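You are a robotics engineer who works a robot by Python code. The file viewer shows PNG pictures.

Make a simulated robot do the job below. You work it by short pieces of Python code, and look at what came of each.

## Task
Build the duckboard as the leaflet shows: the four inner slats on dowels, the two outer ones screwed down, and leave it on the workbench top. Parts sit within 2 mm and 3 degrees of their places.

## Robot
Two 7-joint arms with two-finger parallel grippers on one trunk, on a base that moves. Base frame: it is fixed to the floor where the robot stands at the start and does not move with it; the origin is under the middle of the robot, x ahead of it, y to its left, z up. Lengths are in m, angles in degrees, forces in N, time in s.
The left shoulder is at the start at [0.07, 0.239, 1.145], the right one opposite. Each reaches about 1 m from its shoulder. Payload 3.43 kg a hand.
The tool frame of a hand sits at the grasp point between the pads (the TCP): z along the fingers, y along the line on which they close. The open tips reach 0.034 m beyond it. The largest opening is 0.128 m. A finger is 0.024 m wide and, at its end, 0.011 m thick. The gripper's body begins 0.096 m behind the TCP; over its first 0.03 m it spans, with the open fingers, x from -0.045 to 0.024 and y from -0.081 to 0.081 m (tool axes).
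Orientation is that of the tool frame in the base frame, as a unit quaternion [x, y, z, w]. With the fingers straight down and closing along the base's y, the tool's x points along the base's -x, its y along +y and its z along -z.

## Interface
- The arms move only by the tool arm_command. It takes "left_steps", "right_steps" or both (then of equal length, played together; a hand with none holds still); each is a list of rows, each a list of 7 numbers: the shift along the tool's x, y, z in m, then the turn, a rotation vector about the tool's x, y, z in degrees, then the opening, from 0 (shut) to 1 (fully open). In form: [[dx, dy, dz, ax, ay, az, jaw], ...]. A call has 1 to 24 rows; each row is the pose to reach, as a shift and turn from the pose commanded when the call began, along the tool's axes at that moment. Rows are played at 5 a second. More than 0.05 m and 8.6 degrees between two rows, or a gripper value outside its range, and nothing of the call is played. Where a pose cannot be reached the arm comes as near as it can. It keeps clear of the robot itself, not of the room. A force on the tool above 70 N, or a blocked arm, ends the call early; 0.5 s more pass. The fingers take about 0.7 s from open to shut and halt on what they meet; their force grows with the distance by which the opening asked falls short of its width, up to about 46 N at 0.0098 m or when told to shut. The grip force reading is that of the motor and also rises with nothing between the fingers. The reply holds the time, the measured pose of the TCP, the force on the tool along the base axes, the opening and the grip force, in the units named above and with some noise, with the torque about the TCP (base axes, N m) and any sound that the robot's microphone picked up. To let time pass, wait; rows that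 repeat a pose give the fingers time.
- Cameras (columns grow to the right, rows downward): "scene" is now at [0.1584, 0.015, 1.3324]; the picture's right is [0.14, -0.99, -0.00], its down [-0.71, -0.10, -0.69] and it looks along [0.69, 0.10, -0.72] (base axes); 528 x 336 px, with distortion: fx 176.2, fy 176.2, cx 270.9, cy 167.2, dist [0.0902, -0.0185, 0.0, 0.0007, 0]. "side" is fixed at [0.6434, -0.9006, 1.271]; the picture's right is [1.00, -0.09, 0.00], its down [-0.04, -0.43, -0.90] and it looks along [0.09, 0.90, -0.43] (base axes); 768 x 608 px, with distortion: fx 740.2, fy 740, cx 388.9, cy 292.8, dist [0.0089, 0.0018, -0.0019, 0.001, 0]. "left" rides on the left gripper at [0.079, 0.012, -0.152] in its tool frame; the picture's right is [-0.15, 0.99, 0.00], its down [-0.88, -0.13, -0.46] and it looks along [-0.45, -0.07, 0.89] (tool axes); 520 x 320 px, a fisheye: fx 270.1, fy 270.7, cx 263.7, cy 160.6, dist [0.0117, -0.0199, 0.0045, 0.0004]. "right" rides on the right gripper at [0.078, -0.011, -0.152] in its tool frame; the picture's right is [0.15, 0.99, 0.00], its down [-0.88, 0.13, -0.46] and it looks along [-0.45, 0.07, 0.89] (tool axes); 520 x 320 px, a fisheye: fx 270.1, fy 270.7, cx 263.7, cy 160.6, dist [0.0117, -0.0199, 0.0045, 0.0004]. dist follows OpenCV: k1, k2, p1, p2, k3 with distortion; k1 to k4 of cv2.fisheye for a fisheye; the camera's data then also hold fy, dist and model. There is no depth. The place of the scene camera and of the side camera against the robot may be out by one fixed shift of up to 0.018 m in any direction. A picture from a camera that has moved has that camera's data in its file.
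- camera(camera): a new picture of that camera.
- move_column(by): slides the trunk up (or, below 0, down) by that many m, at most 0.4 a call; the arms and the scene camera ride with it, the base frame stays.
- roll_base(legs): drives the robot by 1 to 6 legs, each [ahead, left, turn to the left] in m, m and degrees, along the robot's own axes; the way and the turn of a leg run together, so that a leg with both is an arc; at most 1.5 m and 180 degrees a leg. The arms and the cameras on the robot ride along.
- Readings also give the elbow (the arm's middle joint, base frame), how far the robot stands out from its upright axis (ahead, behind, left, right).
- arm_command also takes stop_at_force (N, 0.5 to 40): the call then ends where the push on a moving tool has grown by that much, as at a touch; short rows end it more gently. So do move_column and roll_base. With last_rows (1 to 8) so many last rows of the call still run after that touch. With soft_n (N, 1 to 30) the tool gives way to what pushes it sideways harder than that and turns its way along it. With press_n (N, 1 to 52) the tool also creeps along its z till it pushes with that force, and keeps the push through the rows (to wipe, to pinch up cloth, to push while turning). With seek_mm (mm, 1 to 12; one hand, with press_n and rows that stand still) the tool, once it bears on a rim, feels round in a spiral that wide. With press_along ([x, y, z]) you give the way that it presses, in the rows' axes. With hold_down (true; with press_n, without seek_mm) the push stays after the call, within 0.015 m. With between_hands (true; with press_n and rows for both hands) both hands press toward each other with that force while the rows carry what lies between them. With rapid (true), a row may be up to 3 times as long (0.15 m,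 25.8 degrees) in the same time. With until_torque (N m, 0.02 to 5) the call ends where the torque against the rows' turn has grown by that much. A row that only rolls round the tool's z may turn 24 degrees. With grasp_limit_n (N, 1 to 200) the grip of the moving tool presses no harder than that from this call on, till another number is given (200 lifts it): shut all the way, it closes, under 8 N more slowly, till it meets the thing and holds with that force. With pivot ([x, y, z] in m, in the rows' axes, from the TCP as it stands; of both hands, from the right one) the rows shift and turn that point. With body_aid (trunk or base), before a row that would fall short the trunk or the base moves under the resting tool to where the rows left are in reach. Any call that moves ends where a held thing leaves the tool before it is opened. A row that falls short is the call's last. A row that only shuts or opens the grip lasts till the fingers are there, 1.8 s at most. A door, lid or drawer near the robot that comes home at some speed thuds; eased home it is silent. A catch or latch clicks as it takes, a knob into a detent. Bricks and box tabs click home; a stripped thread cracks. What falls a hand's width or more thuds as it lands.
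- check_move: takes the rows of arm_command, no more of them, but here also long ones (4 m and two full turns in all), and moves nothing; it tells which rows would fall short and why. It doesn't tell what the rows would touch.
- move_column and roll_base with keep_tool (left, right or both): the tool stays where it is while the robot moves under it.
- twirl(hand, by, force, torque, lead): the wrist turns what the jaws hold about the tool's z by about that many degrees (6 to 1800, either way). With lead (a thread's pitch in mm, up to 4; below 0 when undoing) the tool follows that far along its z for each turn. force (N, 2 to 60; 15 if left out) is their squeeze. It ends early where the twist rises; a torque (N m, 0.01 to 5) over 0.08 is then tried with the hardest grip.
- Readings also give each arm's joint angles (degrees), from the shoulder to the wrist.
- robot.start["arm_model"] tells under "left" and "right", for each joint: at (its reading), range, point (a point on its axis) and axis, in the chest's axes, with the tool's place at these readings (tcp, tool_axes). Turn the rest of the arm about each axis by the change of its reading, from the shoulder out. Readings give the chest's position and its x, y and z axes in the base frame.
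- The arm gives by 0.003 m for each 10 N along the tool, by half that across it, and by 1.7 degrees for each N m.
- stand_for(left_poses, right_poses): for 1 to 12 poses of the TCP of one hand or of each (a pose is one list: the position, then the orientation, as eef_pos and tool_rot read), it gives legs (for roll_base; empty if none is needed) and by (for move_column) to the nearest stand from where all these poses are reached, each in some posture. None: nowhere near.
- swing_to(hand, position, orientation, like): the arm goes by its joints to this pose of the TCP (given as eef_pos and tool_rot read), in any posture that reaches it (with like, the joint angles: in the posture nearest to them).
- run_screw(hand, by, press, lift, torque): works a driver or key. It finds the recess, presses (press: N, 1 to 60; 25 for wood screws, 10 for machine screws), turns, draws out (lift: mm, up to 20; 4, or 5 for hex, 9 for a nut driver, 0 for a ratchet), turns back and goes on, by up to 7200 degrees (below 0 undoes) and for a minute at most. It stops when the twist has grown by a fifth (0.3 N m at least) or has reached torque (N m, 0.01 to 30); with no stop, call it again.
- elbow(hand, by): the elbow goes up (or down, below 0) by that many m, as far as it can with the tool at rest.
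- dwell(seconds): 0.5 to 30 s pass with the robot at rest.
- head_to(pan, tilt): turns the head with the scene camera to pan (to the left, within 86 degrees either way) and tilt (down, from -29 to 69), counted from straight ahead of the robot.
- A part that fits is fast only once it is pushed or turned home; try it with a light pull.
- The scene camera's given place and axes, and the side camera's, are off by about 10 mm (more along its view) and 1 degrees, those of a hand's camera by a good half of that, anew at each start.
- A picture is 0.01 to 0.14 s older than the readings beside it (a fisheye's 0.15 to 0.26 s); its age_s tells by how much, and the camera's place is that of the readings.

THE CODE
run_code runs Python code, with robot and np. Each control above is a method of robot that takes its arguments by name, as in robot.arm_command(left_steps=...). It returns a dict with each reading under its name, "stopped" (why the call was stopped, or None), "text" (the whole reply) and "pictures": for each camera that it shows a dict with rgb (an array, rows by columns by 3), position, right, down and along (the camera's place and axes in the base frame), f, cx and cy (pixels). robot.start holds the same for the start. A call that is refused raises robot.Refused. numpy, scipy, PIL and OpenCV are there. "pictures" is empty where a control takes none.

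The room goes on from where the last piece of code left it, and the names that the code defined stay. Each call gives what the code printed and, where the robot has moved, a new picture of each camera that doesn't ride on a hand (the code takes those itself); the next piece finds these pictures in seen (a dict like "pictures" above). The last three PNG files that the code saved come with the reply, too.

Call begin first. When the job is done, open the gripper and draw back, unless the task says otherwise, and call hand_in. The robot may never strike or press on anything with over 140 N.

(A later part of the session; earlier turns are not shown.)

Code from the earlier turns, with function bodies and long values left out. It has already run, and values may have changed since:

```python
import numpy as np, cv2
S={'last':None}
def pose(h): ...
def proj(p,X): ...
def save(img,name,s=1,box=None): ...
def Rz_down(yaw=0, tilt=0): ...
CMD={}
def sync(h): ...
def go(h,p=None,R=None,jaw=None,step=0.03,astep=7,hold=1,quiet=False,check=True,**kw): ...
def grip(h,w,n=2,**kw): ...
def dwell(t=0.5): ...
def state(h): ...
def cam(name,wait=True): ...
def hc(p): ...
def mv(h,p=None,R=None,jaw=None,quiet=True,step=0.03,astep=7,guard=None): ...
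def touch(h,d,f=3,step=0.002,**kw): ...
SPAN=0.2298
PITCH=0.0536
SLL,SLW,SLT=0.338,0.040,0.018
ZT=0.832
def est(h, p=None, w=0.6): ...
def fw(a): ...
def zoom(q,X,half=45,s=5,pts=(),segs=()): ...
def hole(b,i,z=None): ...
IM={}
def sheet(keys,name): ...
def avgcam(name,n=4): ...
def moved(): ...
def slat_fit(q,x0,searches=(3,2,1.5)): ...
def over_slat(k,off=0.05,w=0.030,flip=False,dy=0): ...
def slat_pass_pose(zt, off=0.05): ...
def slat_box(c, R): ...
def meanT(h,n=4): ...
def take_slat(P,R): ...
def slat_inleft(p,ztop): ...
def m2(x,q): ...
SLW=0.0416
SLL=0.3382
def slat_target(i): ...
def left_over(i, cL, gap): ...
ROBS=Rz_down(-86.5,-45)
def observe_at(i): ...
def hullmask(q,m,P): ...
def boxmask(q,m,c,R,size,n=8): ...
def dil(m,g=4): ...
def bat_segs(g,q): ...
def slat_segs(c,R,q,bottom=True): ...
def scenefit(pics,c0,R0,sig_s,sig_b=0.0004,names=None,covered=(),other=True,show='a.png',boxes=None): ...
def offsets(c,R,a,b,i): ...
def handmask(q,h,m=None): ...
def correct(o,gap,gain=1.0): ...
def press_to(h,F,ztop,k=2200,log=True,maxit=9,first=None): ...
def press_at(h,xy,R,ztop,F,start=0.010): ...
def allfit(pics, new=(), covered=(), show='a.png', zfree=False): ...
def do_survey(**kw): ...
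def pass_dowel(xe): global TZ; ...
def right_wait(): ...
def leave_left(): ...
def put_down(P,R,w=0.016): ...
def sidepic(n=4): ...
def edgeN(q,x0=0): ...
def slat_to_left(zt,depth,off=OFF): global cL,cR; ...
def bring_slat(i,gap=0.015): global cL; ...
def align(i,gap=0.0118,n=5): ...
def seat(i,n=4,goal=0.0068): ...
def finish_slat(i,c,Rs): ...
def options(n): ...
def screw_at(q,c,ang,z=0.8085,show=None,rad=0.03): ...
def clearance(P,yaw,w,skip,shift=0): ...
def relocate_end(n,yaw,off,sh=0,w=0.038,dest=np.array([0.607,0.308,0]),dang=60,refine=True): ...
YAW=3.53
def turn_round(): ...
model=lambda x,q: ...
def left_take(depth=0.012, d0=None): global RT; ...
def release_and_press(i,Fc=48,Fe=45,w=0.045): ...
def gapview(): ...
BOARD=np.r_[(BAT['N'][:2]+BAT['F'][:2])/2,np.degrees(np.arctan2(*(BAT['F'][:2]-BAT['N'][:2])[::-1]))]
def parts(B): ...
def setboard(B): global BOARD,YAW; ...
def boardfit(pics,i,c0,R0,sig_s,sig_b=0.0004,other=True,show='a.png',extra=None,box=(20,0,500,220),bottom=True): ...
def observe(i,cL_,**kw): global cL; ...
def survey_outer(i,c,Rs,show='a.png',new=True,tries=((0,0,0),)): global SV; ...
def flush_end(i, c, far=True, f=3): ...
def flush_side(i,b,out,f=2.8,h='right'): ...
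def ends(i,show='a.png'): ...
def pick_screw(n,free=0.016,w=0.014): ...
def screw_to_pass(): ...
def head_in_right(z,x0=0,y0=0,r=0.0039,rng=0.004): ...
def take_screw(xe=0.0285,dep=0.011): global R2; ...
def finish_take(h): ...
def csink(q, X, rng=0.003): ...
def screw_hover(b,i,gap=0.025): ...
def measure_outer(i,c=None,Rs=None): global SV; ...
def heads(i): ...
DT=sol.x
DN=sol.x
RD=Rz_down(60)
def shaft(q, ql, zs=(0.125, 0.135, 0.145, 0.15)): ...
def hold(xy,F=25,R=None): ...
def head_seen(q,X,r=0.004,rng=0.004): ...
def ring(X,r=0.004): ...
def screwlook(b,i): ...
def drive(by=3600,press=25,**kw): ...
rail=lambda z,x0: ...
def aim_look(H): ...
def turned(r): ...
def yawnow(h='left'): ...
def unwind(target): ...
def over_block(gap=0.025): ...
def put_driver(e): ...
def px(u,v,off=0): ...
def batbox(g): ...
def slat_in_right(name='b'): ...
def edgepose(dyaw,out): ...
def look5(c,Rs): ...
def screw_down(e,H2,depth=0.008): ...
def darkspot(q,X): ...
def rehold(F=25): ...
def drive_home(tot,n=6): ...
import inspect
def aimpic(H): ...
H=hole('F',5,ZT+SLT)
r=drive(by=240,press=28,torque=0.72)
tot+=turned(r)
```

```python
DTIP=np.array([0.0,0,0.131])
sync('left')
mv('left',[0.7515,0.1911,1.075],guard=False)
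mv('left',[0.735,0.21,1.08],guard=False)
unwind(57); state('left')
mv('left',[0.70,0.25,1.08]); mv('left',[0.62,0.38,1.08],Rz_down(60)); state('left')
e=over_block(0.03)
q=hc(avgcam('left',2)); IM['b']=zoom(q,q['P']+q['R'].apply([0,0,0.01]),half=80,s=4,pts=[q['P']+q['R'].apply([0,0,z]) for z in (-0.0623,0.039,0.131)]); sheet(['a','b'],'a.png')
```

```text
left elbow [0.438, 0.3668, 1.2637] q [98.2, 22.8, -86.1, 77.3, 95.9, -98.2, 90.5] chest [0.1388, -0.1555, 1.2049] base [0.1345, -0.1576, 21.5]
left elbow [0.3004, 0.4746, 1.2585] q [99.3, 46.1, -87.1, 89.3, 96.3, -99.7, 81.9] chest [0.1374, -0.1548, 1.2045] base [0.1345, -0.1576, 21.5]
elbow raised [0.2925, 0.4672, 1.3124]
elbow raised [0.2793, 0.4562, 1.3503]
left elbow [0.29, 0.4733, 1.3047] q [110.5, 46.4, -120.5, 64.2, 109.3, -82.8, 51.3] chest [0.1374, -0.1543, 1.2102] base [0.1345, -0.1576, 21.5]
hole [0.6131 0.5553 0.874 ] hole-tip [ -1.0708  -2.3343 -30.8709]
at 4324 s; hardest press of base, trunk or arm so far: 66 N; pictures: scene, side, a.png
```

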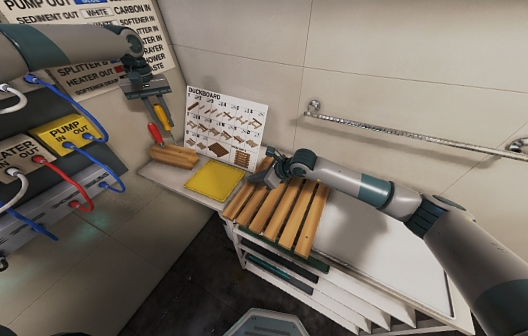

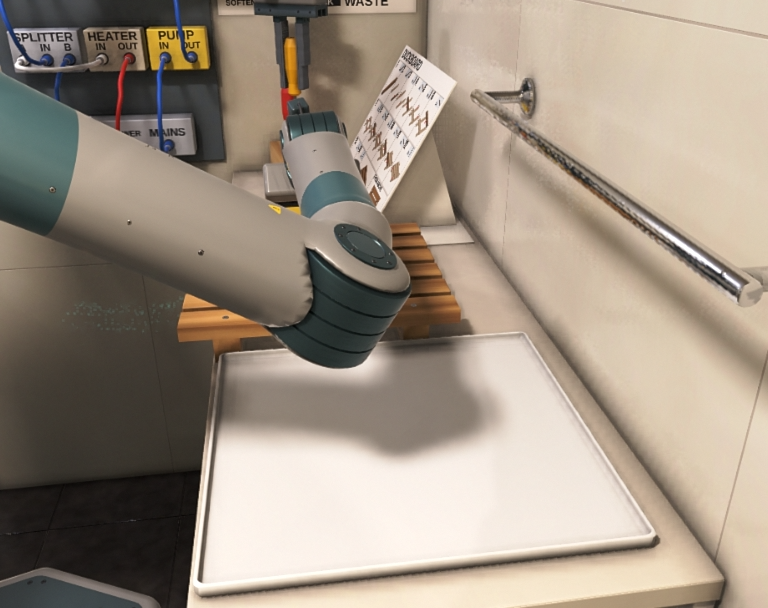

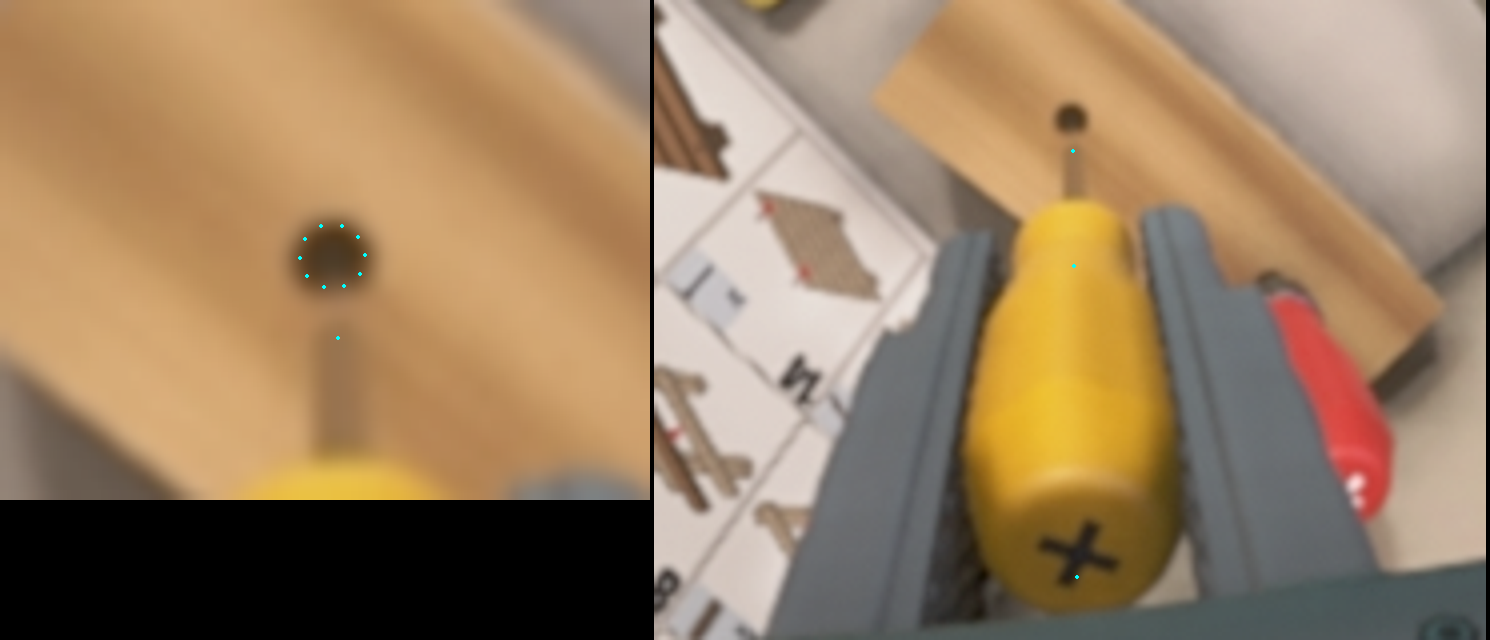

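```python
r=go('left',CMD['left'][0]+[e[0]*0.4,e[1]*0.4,e[2]+0.007],step=0.004,stop_at_force=3,check=False,quiet=True); print(r['stopped'])
r=go('left',CMD['left'][0]+[0,0,-0.02],step=0.003,stop_at_force=3,check=False)
if r['stopped']: raise RuntimeError('not in the hole')
P=CMD['left'][0]
r=go('left',[P[0],P[1],0.948],step=0.004,stop_at_force=4,check=False)
if not r['stopped']: r=touch('left',[0,0,-0.022],f=3,step=0.002)
z=pose('left')[0][2]; print('z',z,r['stopped'],dwell()['left_mean force']); state('left')
assert z<0.947
grip('left',0.055,n=4,quiet=True); dwell(0.5)
P=CMD['left'][0]
r=go('left',[P[0],P[1],1.06],step=0.012,stop_at_force=4,check=False); assert not r['stopped']
q=hc(avgcam('left',2)); IM['a']=zoom(q,[0.615,0.57,0.95],half=70,s=4,pts=[DT,DN]); sheet(['a'],'a.png'); print(q['P'])
```

```text
None
left t=4327.4 pos [0.6144 0.5552 0.9893] F [-0.1, 0.6, -0.2] T [0.09, 0.0, 0.01] w 0.0268 g 46.2 stopped: None
left t=4330.0 pos [0.6145 0.557  0.9476] F [-0.1, -0.2, -1.0] T [-0.03, -0.01, 0.0] w 0.0268 g 46.0 stopped: None
  >> stopped in row 8 (left hand): force
z 0.9386 stopped in row 8 (left hand): the force on the tool changed by as much as was asked; the commanded pose now lies on the row's line, as far along as the tool got [0.42, -0.09, -0.56]
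left elbow [0.2915, 0.4803, 1.2584] q [102.0, 46.9, -120.4, 65.5, 106.8, -74.0, 52.6] chest [0.1374, -0.1543, 1.2108] base [0.1345, -0.1576, 21.5]
left t=4339.6 pos [0.613  0.5538 1.0601] F [-1.4, 0.9, 0.4] T [0.0, 0.0, -0.02] w 0.0549 g 0.0 stopped: None
[0.6139 0.554  1.0598]
at 4340 s; hardest press of base, trunk or arm so far: 66 N; pictures: scene, side, a.png
```

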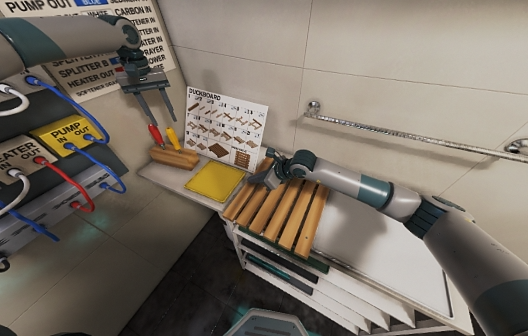

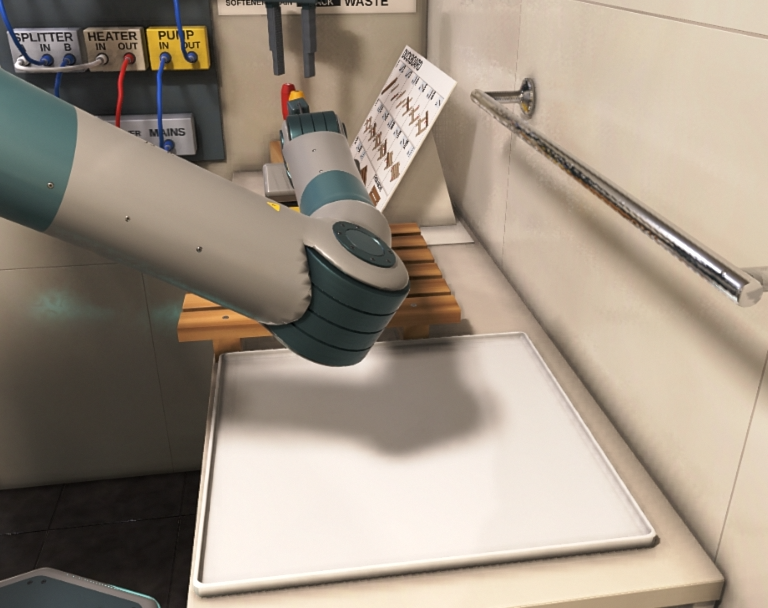

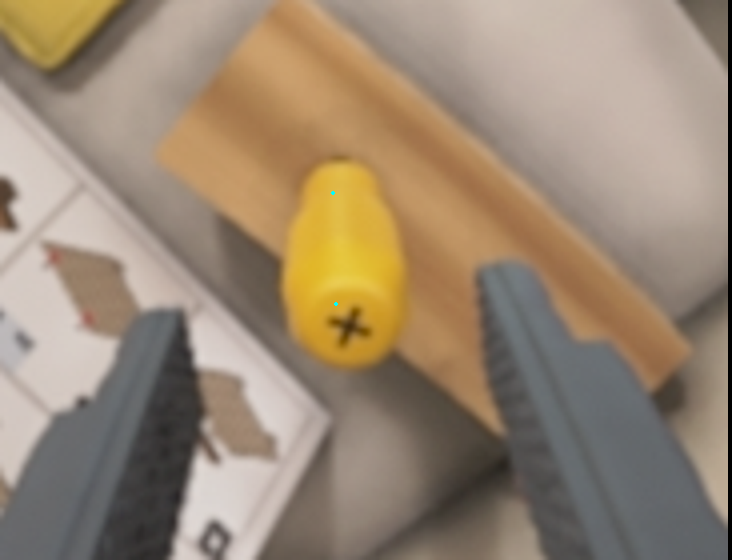

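```python
mv('left',[0.60,0.38,1.10],RD); state('left')
sync('right')
r=go('right',CMD['right'][0]+[0,0,0.04],step=0.006,check=False); est('right',w=1.0)
mv('right',CMD['right'][0]+[0,0,0.06]); est('right',w=1.0); state('right'); print(pose('right')[0],S['last']['right_wrist_force'])
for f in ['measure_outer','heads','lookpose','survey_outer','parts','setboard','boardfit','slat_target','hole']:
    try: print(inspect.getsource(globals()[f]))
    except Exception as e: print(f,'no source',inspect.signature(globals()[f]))
```

```text
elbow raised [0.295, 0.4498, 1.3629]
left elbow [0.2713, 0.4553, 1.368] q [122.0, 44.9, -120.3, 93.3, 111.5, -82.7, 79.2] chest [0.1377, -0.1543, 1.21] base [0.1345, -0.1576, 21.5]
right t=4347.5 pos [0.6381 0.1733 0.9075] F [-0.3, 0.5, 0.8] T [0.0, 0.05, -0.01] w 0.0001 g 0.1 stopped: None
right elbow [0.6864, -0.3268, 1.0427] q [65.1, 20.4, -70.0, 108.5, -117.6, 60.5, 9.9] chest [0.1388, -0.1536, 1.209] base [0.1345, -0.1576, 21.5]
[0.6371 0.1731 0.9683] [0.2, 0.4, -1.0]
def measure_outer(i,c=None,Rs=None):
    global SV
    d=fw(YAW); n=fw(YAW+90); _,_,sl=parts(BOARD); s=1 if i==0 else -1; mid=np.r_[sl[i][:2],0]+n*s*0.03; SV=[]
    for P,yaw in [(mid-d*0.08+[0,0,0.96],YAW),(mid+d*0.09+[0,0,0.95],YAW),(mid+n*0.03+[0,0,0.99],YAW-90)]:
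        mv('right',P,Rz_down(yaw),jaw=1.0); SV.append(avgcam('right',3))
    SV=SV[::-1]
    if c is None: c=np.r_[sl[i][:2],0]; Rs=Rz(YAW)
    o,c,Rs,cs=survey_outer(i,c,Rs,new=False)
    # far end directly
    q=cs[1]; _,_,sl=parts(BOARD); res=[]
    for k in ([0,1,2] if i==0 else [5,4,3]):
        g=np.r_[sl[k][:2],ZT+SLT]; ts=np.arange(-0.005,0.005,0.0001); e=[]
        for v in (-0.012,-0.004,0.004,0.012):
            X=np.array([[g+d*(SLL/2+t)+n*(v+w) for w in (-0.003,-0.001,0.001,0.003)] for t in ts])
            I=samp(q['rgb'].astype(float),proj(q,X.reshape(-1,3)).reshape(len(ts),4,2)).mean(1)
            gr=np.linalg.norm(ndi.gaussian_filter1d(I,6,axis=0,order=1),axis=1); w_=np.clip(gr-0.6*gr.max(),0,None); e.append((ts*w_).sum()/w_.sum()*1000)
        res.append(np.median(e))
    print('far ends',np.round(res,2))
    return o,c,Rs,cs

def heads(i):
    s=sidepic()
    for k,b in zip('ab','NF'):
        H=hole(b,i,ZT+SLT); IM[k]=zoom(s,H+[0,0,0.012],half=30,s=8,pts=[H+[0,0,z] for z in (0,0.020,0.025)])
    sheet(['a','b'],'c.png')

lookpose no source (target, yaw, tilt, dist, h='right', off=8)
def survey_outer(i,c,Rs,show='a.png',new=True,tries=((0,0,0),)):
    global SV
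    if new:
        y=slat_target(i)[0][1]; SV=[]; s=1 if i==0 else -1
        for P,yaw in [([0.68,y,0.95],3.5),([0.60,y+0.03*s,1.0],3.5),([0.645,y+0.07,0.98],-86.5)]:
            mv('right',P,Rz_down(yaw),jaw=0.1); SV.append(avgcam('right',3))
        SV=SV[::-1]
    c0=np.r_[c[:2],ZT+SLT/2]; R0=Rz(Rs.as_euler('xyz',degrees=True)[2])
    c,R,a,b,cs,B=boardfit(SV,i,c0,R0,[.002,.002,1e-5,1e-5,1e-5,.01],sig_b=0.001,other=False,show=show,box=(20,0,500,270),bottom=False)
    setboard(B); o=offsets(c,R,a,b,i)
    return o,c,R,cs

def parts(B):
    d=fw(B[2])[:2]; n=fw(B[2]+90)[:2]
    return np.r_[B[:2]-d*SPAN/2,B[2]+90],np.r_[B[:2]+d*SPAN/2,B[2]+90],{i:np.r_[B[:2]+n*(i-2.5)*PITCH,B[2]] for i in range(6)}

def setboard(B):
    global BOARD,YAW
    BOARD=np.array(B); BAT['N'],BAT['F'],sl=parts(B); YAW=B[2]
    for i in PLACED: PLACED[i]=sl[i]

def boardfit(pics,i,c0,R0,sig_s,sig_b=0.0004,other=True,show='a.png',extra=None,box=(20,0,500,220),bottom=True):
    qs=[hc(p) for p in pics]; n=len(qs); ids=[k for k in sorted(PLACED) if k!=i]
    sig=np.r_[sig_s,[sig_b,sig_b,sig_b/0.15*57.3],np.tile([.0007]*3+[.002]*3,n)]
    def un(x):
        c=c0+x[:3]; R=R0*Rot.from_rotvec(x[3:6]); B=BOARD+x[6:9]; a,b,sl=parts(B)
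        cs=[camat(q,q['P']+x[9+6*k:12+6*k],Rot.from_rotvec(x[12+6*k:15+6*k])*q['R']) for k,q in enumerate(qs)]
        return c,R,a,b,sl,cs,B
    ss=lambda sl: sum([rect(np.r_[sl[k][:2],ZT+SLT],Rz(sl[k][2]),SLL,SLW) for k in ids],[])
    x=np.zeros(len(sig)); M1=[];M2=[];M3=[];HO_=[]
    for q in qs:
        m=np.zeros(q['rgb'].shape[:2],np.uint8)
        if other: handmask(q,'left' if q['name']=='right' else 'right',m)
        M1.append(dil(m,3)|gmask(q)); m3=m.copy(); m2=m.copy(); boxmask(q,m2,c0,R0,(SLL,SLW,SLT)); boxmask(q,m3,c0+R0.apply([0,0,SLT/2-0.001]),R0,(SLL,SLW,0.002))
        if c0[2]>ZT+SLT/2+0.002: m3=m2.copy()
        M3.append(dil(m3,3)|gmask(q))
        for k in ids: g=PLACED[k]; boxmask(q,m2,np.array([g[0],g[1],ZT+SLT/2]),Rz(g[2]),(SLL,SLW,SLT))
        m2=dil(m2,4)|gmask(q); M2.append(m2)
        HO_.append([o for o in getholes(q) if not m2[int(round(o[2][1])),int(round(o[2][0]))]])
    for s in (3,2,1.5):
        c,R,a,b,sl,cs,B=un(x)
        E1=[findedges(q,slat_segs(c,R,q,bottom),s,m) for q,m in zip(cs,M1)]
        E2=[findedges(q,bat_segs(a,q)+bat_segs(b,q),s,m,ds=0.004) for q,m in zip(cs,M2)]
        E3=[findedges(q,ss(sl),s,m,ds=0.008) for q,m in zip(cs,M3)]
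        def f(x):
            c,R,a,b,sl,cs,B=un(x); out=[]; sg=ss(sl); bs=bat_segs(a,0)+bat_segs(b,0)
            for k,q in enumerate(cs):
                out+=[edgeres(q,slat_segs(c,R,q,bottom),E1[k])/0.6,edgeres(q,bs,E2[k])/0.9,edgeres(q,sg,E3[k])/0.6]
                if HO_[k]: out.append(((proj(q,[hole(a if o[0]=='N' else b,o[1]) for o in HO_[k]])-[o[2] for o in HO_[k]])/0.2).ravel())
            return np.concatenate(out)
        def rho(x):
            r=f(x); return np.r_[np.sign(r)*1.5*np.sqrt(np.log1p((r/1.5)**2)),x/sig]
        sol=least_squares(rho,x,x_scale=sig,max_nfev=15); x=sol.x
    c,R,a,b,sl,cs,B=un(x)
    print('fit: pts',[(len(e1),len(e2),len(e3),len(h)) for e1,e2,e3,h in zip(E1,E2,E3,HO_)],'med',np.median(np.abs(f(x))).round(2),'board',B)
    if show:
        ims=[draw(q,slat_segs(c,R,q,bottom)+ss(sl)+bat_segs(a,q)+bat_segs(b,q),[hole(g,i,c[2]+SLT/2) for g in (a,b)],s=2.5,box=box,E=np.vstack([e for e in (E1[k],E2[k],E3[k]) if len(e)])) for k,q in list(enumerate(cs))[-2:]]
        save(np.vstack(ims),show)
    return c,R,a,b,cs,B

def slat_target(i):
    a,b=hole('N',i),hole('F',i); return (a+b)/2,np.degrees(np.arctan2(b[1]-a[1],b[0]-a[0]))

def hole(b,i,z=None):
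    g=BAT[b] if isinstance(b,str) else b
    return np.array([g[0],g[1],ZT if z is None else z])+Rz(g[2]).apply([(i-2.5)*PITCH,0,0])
at 4349 s; hardest press of base, trunk or arm so far: 66 N; pictures: scene, side
```

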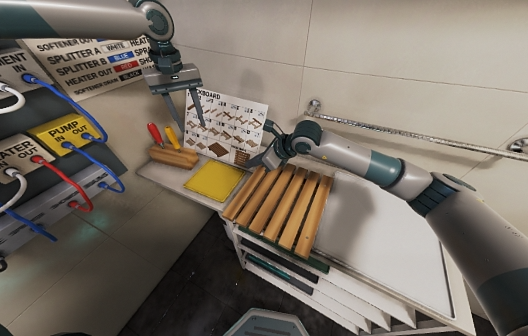

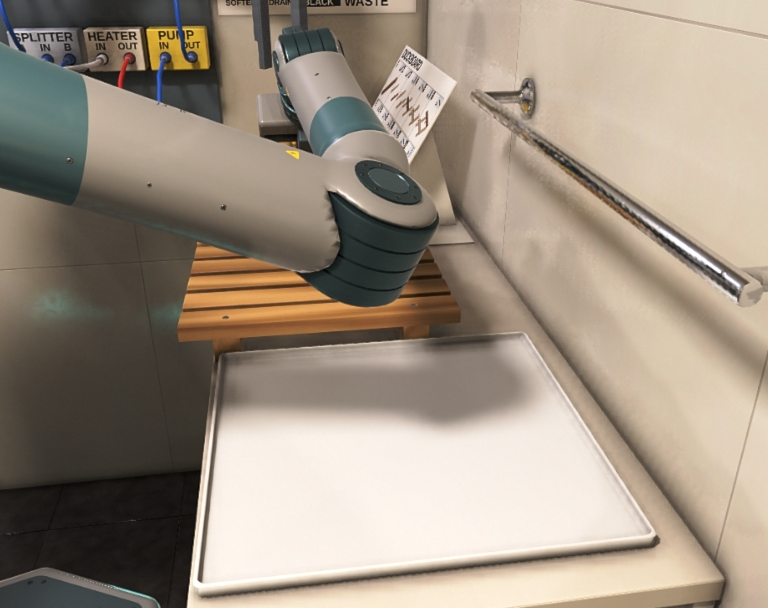

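```python
mv('right',[0.62,0.08,1.0],ROBS)
mv('right',[0.60,0.08,1.0],Rz_down(YAW)); est('right',w=1.0); state('right')
o5,c5,R5,cs5=measure_outer(5)
state('right')
```

```text
right elbow [0.7035, -0.2401, 1.2055] q [89.2, 11.0, -84.4, 103.3, -89.5, 95.5, -68.8] chest [0.1394, -0.1528, 1.2065] base [0.1345, -0.1576, 21.5]
fit: pts [(115, 0, 247, 0), (60, 0, 213, 0), (102, 1, 291, 0)] med 0.51 board [0.6429 0.052  2.5771]
batten hole minus slat hole, mm: near [ 0.17  0.1  -0.  ] far [ 0.19 -0.34 -0.  ] roll 0.00
far ends [ 0.13 -0.59 -0.87]
right elbow [0.6708, -0.1495, 1.1991] q [88.8, -2.0, -84.8, 78.2, -92.5, 94.8, 8.8] chest [0.1393, -0.1523, 1.2063] base [0.1345, -0.1576, 21.5]
at 4363 s; hardest press of base, trunk or arm so far: 66 N; pictures: scene, side, a.png
```

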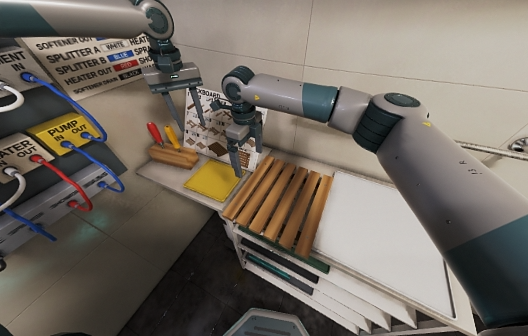

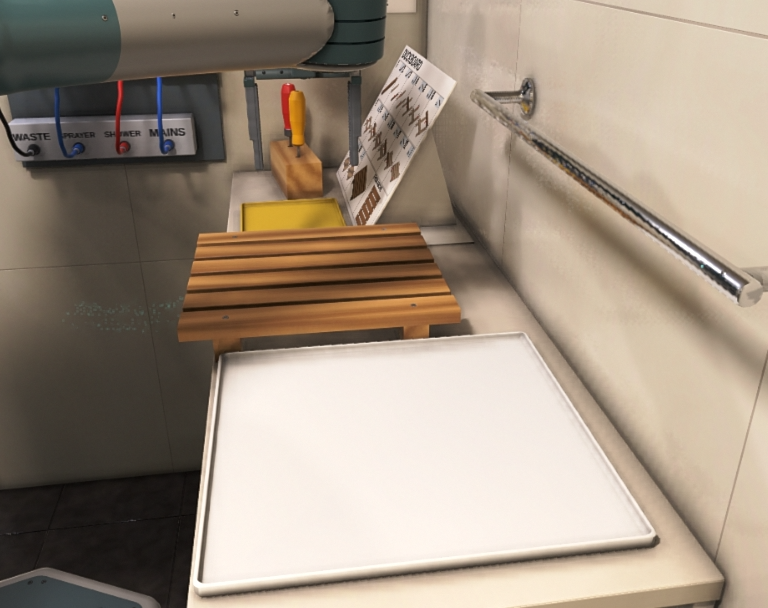

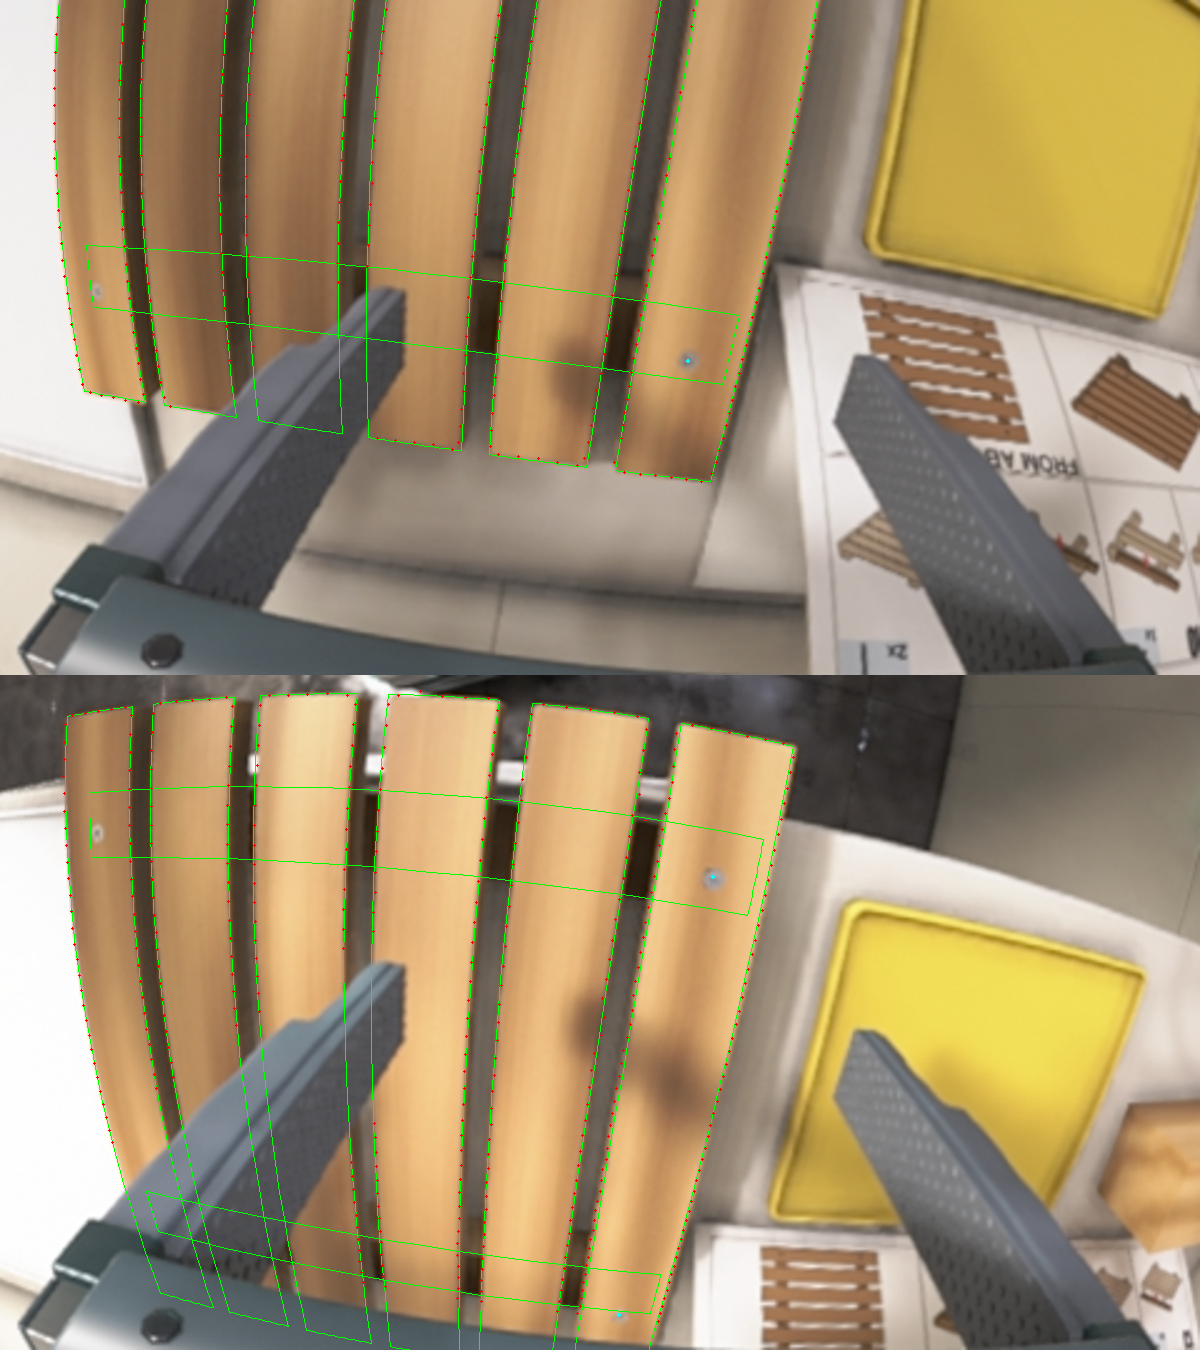

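```python
def probe(xy,f=4):
    R=Rz_down(YAW); mv('right',np.r_[xy[:2],ZT+SLT+0.034+0.006],R,jaw=0)
    r=touch('right',[0,0,-0.012],f=f,step=0.001); assert r['stopped']
    r=go('right',CMD['right'][0]+[0,0,-0.001],step=0.001,check=False,quiet=True)
    zs=[];fs=[]
    for k in range(8):
        d=dwell(0.5); zs.append(d['right_eef_pos'][2]); fs.append(d['right_mean force'][2])
    go('right',CMD['right'][0]+[0,0,0.008],step=0.004,check=False,quiet=True)
    return np.mean(zs)*1000-34,np.std(zs)*1000,np.mean(fs)
d_=fw(YAW)
mv('right',[0.66,0.14,0.97],Rz_down(YAW),jaw=0)
for b,s in (('F',-1),('N',1)):
    Hh=hole(b,5)
    mv('right',np.r_[(Hh+s*0.028*d_)[:2],0.91],Rz_down(YAW),jaw=0); est('right')
    for nm,off in (('beside',0.028*s),('head',0),('beside',0.028*s),('head',0)):
        print(b,nm,np.round(probe(Hh+d_*off),2))
    mv('right',CMD['right'][0]+[0,0,0.03])
state('right')
```

```text
>> stopped in row 11 (right hand): force
F beside [850.    0.    2.8]
  >> stopped in row 9 (right hand): force
F head [848.9    0.     3.01]
  >> stopped in row 11 (right hand): force
F beside [851.3    0.     3.08]
  >> stopped in row 9 (right hand): force
F head [850.7    0.     2.87]
  >> stopped in row 9 (right hand): force
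N beside [850.    0.    2.8]
  >> stopped in row 9 (right hand): force
N head [850.2   0.    5. ]
  >> stopped in row 9 (right hand): force
N beside [850.4    0.     3.27]
  >> stopped in row 10 (right hand): force
N head [850.9    0.     2.52]
right elbow [0.6565, -0.1313, 1.1686] q [84.6, -5.0, -91.2, 92.3, -95.7, 89.1, -63.8] chest [0.1392, -0.1519, 1.2069] base [0.1345, -0.1576, 21.5]
at 4443 s; hardest press of base, trunk or arm so far: 66 N; pictures: scene, side
```

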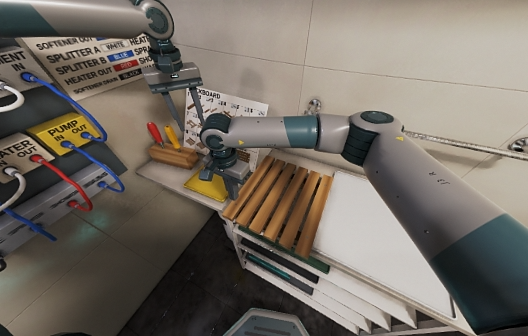

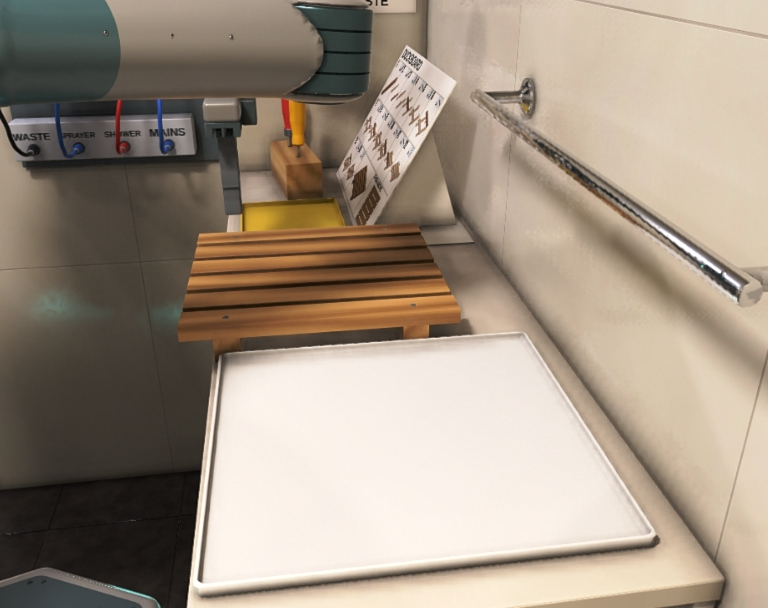

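```python
mv('right',[0.58,0.05,1.0],Rz_down(YAW))
ps=[cam('side') for k in range(12)]
s=sidepic(); s=dict(s); s['rgb']=np.mean([p['rgb'].astype(float) for p in ps],0).astype(np.uint8)
k=0
for i in (5,0):
    for b in 'NF':
        Hh=hole(b,i,ZT+SLT); IM['abcd'[k]]=zoom(s,Hh,half=16,s=12); k+=1
sheet(['a','b','c','d'],'a.png')
for i in (5,0):
    for b in 'NF': 
        Hh=hole(b,i,ZT+SLT); print(b,i,proj(s,Hh),proj(s,Hh+[0,0,0.001])-proj(s,Hh))
print(SLW,PITCH)
```

```text
N 5 [[234.1543 235.3587]] [[-0.0601 -0.6115]]
F 5 [[383.3179 227.8016]] [[-0.0013 -0.5988]]
N 0 [[224.6976 316.89  ]] [[-0.0807 -0.7336]]
F 0 [[412.6583 304.7642]] [[ 0.0123 -0.7159]]
0.0416 0.0536
at 4451 s; hardest press of base, trunk or arm so far: 66 N; pictures: scene, side, a.png
```

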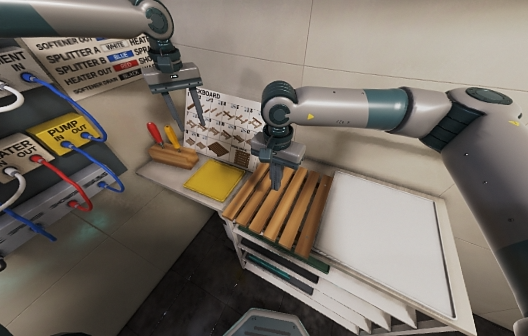

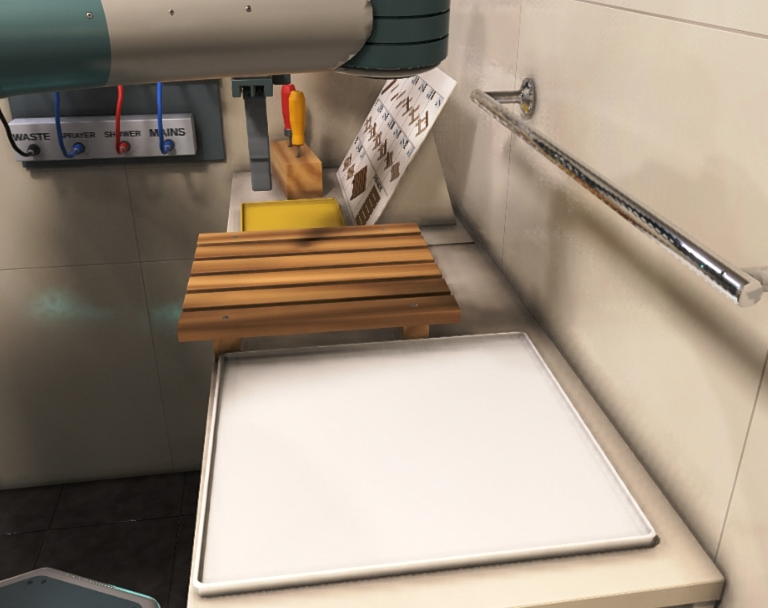

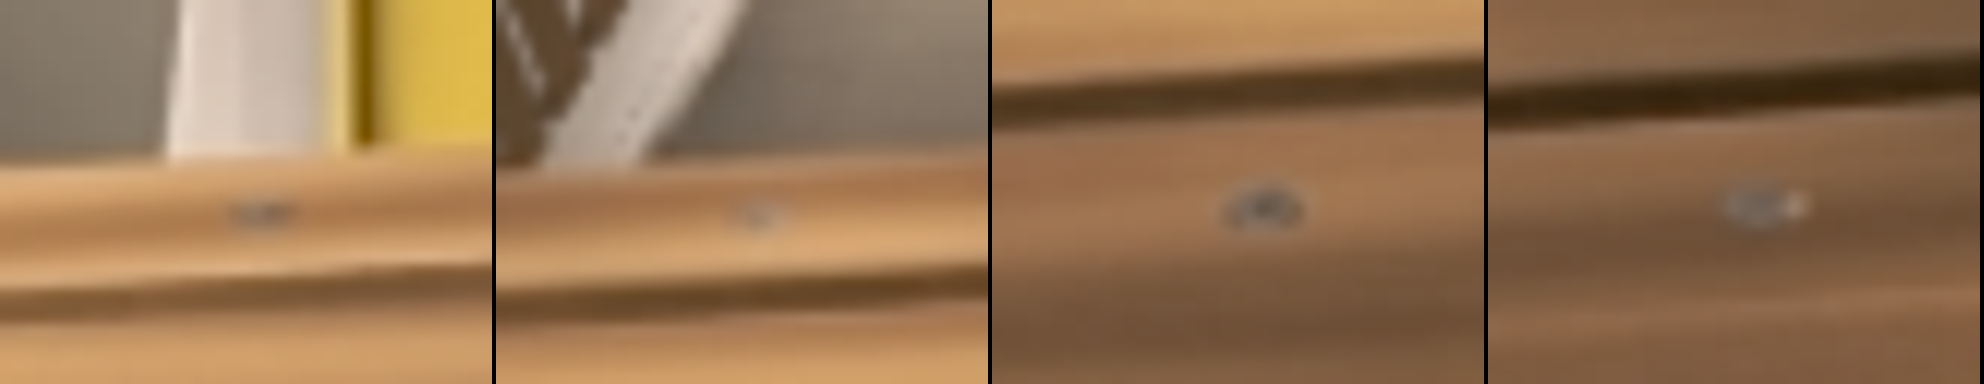

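```python
cs5_=cs5
o0,c0_,R0_,cs0=measure_outer(0)
def ortho(q,z,x0,x1,y0,y1,s=2000):
    xs=np.arange(x1,x0,-1/s); ys=np.arange(y1,y0,-1/s); X,Y=np.meshgrid(xs,ys,indexing='ij')
    U=proj(q,np.c_[X.ravel(),Y.ravel(),np.full(X.size,z)]).reshape(len(xs),len(ys),2).astype(np.float32)
    im=cv2.remap(q['rgb'],U[...,0],U[...,1],cv2.INTER_CUBIC).copy()
    for x in np.arange(np.ceil(x0/0.05)*0.05,x1,0.05):
        v=int((x1-x)*s); cv2.line(im,(0,v),(12,v),(0,255,255),1); cv2.putText(im,'%.2f'%x,(14,v+4),0,0.4,(0,255,255),1)
    for y in np.arange(np.ceil(y0/0.05)*0.05,y1,0.05):
        u=int((y1-y)*s); cv2.line(im,(u,0),(u,im.shape[0]),(0,255,255),1); cv2.putText(im,'%.2f'%y,(u+2,22),0,0.4,(0,255,255),1)
    return im
import cv2
mv('right',[0.70,-0.09,1.02],Rz_down(YAW-90),jaw=1.0); qa=hc(avgcam('right',2))
mv('right',[0.76,-0.13,1.0],Rz_down(YAW),jaw=1.0); qb=hc(avgcam('right',2))
save(np.hstack([ortho(cs5[1],0.802,0.47,0.92,0.12,0.32),ortho(cs5[0],0.802,0.47,0.92,0.12,0.32),ortho(cs0[0],0.81,0.47,0.92,-0.2,-0.04),ortho(qb,0.81,0.47,0.92,-0.2,-0.04)]),'b.png')
print(SLL,SPAN,BOARD)
```

```text
right [ 0.7336 -0.0505  0.949 ] err [0.0039 0.0026 0.001 ] [ 0.1197 -0.2265  0.0565]
right elbow [0.7158, -0.3891, 1.1856] q [87.3, 30.8, -89.0, 102.3, -92.3, 90.1, -89.3] chest [0.1397, -0.1547, 1.2057] base [0.1345, -0.1576, 21.5]
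fit: pts [(77, 1, 250, 0), (66, 1, 254, 0), (100, 1, 293, 0)] med 0.4 board [0.6432 0.0523 2.5961]
batten hole minus slat hole, mm: near [-0.08 -0.63 -0.  ] far [-0.1  -0.36 -0.  ] roll -0.00
far ends [ 0.62 -0.45 -0.15]
0.3382 0.2298 [0.6432 0.0523 2.5961]
at 4465 s; hardest press of base, trunk or arm so far: 66 N; pictures: scene, side, a.png, b.png
```

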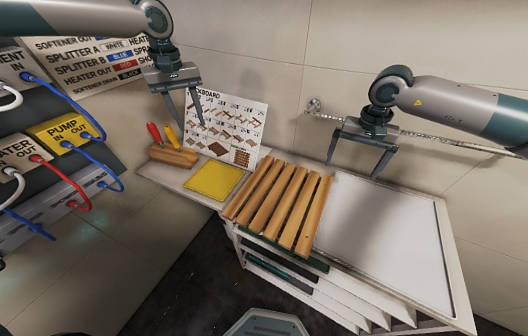

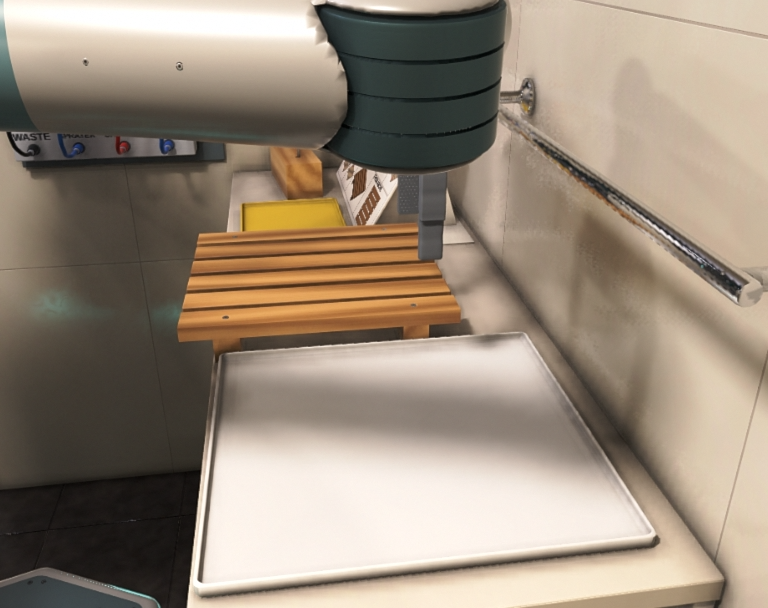

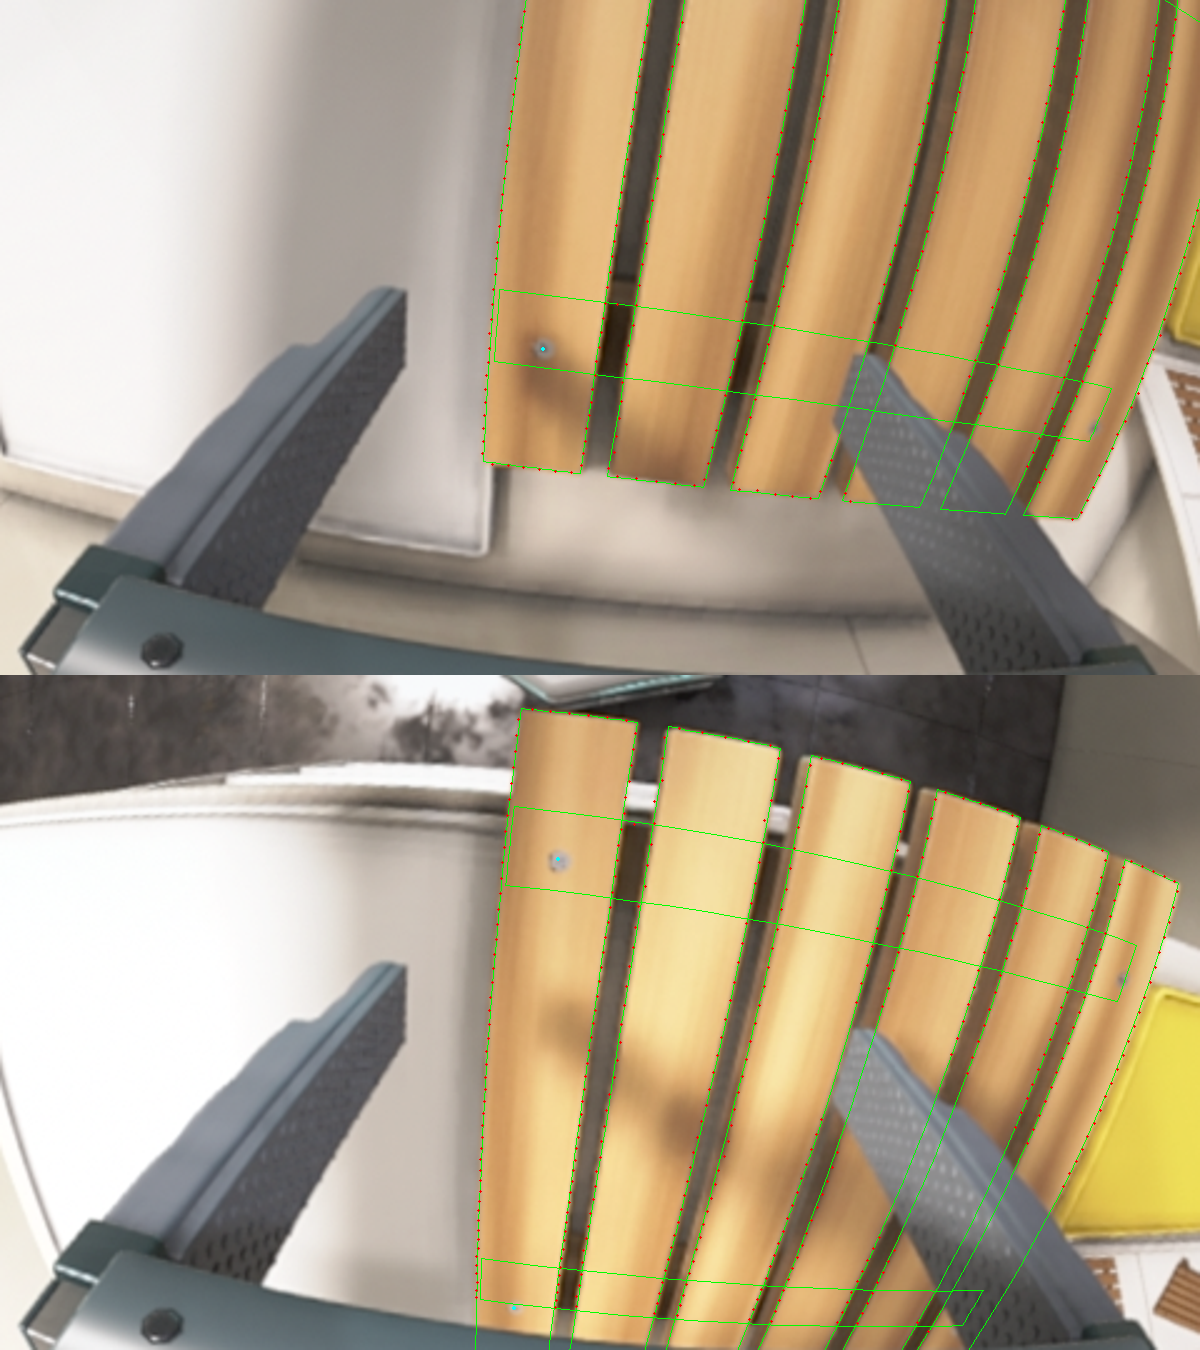

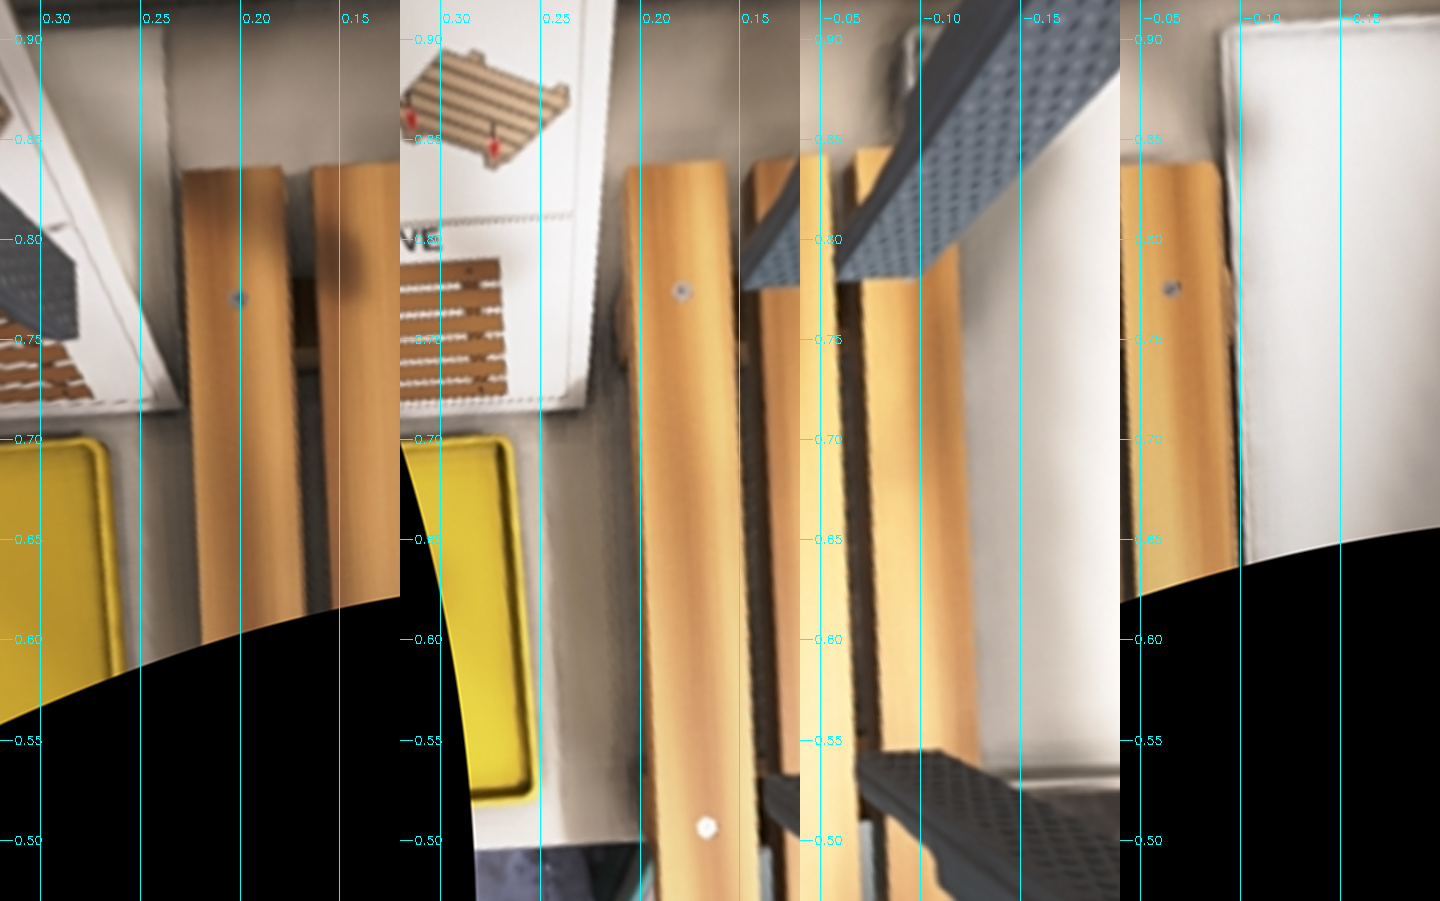

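```python
d_=fw(YAW); n_=fw(YAW+90); R=Rz_down(YAW)
P0=np.r_[BOARD[:2],0.872]-d_*(SLL/2+0.012+0.008)-n_*0.002
mv('right',[0.60,-0.03,1.0],R,jaw=1.0); mv('right',P0+[0,0,0.07],R); est('right'); mv('right',P0+[0,0,0.03],R); state('right')
r=touch('right',P0-CMD['right'][0],f=3,step=0.004); assert not r['stopped']
r=touch('right',d_*0.014,f=2,step=0.002); print(r['stopped'],r['right_eef_pos'],r['right_wrist_force'])
for k in range(4):
    r=touch('right',d_*0.012+n_*0.00175,f=14,step=0.003); print(r['stopped'],r['right_eef_pos'],r['right_wrist_force'],r['right_wrist_torque'])
    if r['stopped']: break
r=go('right',CMD['right'][0]-d_*0.012,step=0.004,check=False)
mv('right',CMD['right'][0]+[0,0,0.11],R); state('right')
```

```text
right elbow [0.6852, -0.2066, 1.137] q [81.3, 5.3, -93.0, 123.3, -99.6, 91.7, -42.8] chest [0.1387, -0.1524, 1.2025] base [0.1345, -0.1576, 21.5]
  >> stopped in row 5 (right hand): force
stopped in row 5 (right hand): the force on the tool changed by as much as was asked; the commanded pose now lies on the row's line, as far along as the tool got [0.461, 0.0441, 0.8712] [-0.1, -0.6, -0.4]
None [0.4707, 0.045, 0.8732] [-4.7, -1.0, 3.0] [-0.05, 0.09, -0.07]
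None [0.4817, 0.0469, 0.8728] [-5.0, -1.4, 2.0] [-0.08, 0.12, -0.08]
None [0.4952, 0.0499, 0.8722] [-4.5, -0.3, -0.6] [0.0, 0.11, -0.07]
None [0.5077, 0.0511, 0.8719] [-4.9, -0.9, 1.8] [-0.04, 0.06, -0.08]
right t=4482.1 pos [0.4962 0.0518 0.8728] F [0.3, -0.2, 0.4] T [0.03, 0.02, 0.01] w 0.1275 g 0.0 stopped: None
right elbow [0.7019, -0.2228, 1.1918] q [88.8, 8.2, -85.6, 119.5, -89.2, 94.3, -49.7] chest [0.1387, -0.1531, 1.2016] base [0.1345, -0.1576, 21.5]
at 4483 s; hardest press of base, trunk or arm so far: 66 N; pictures: scene, side
```

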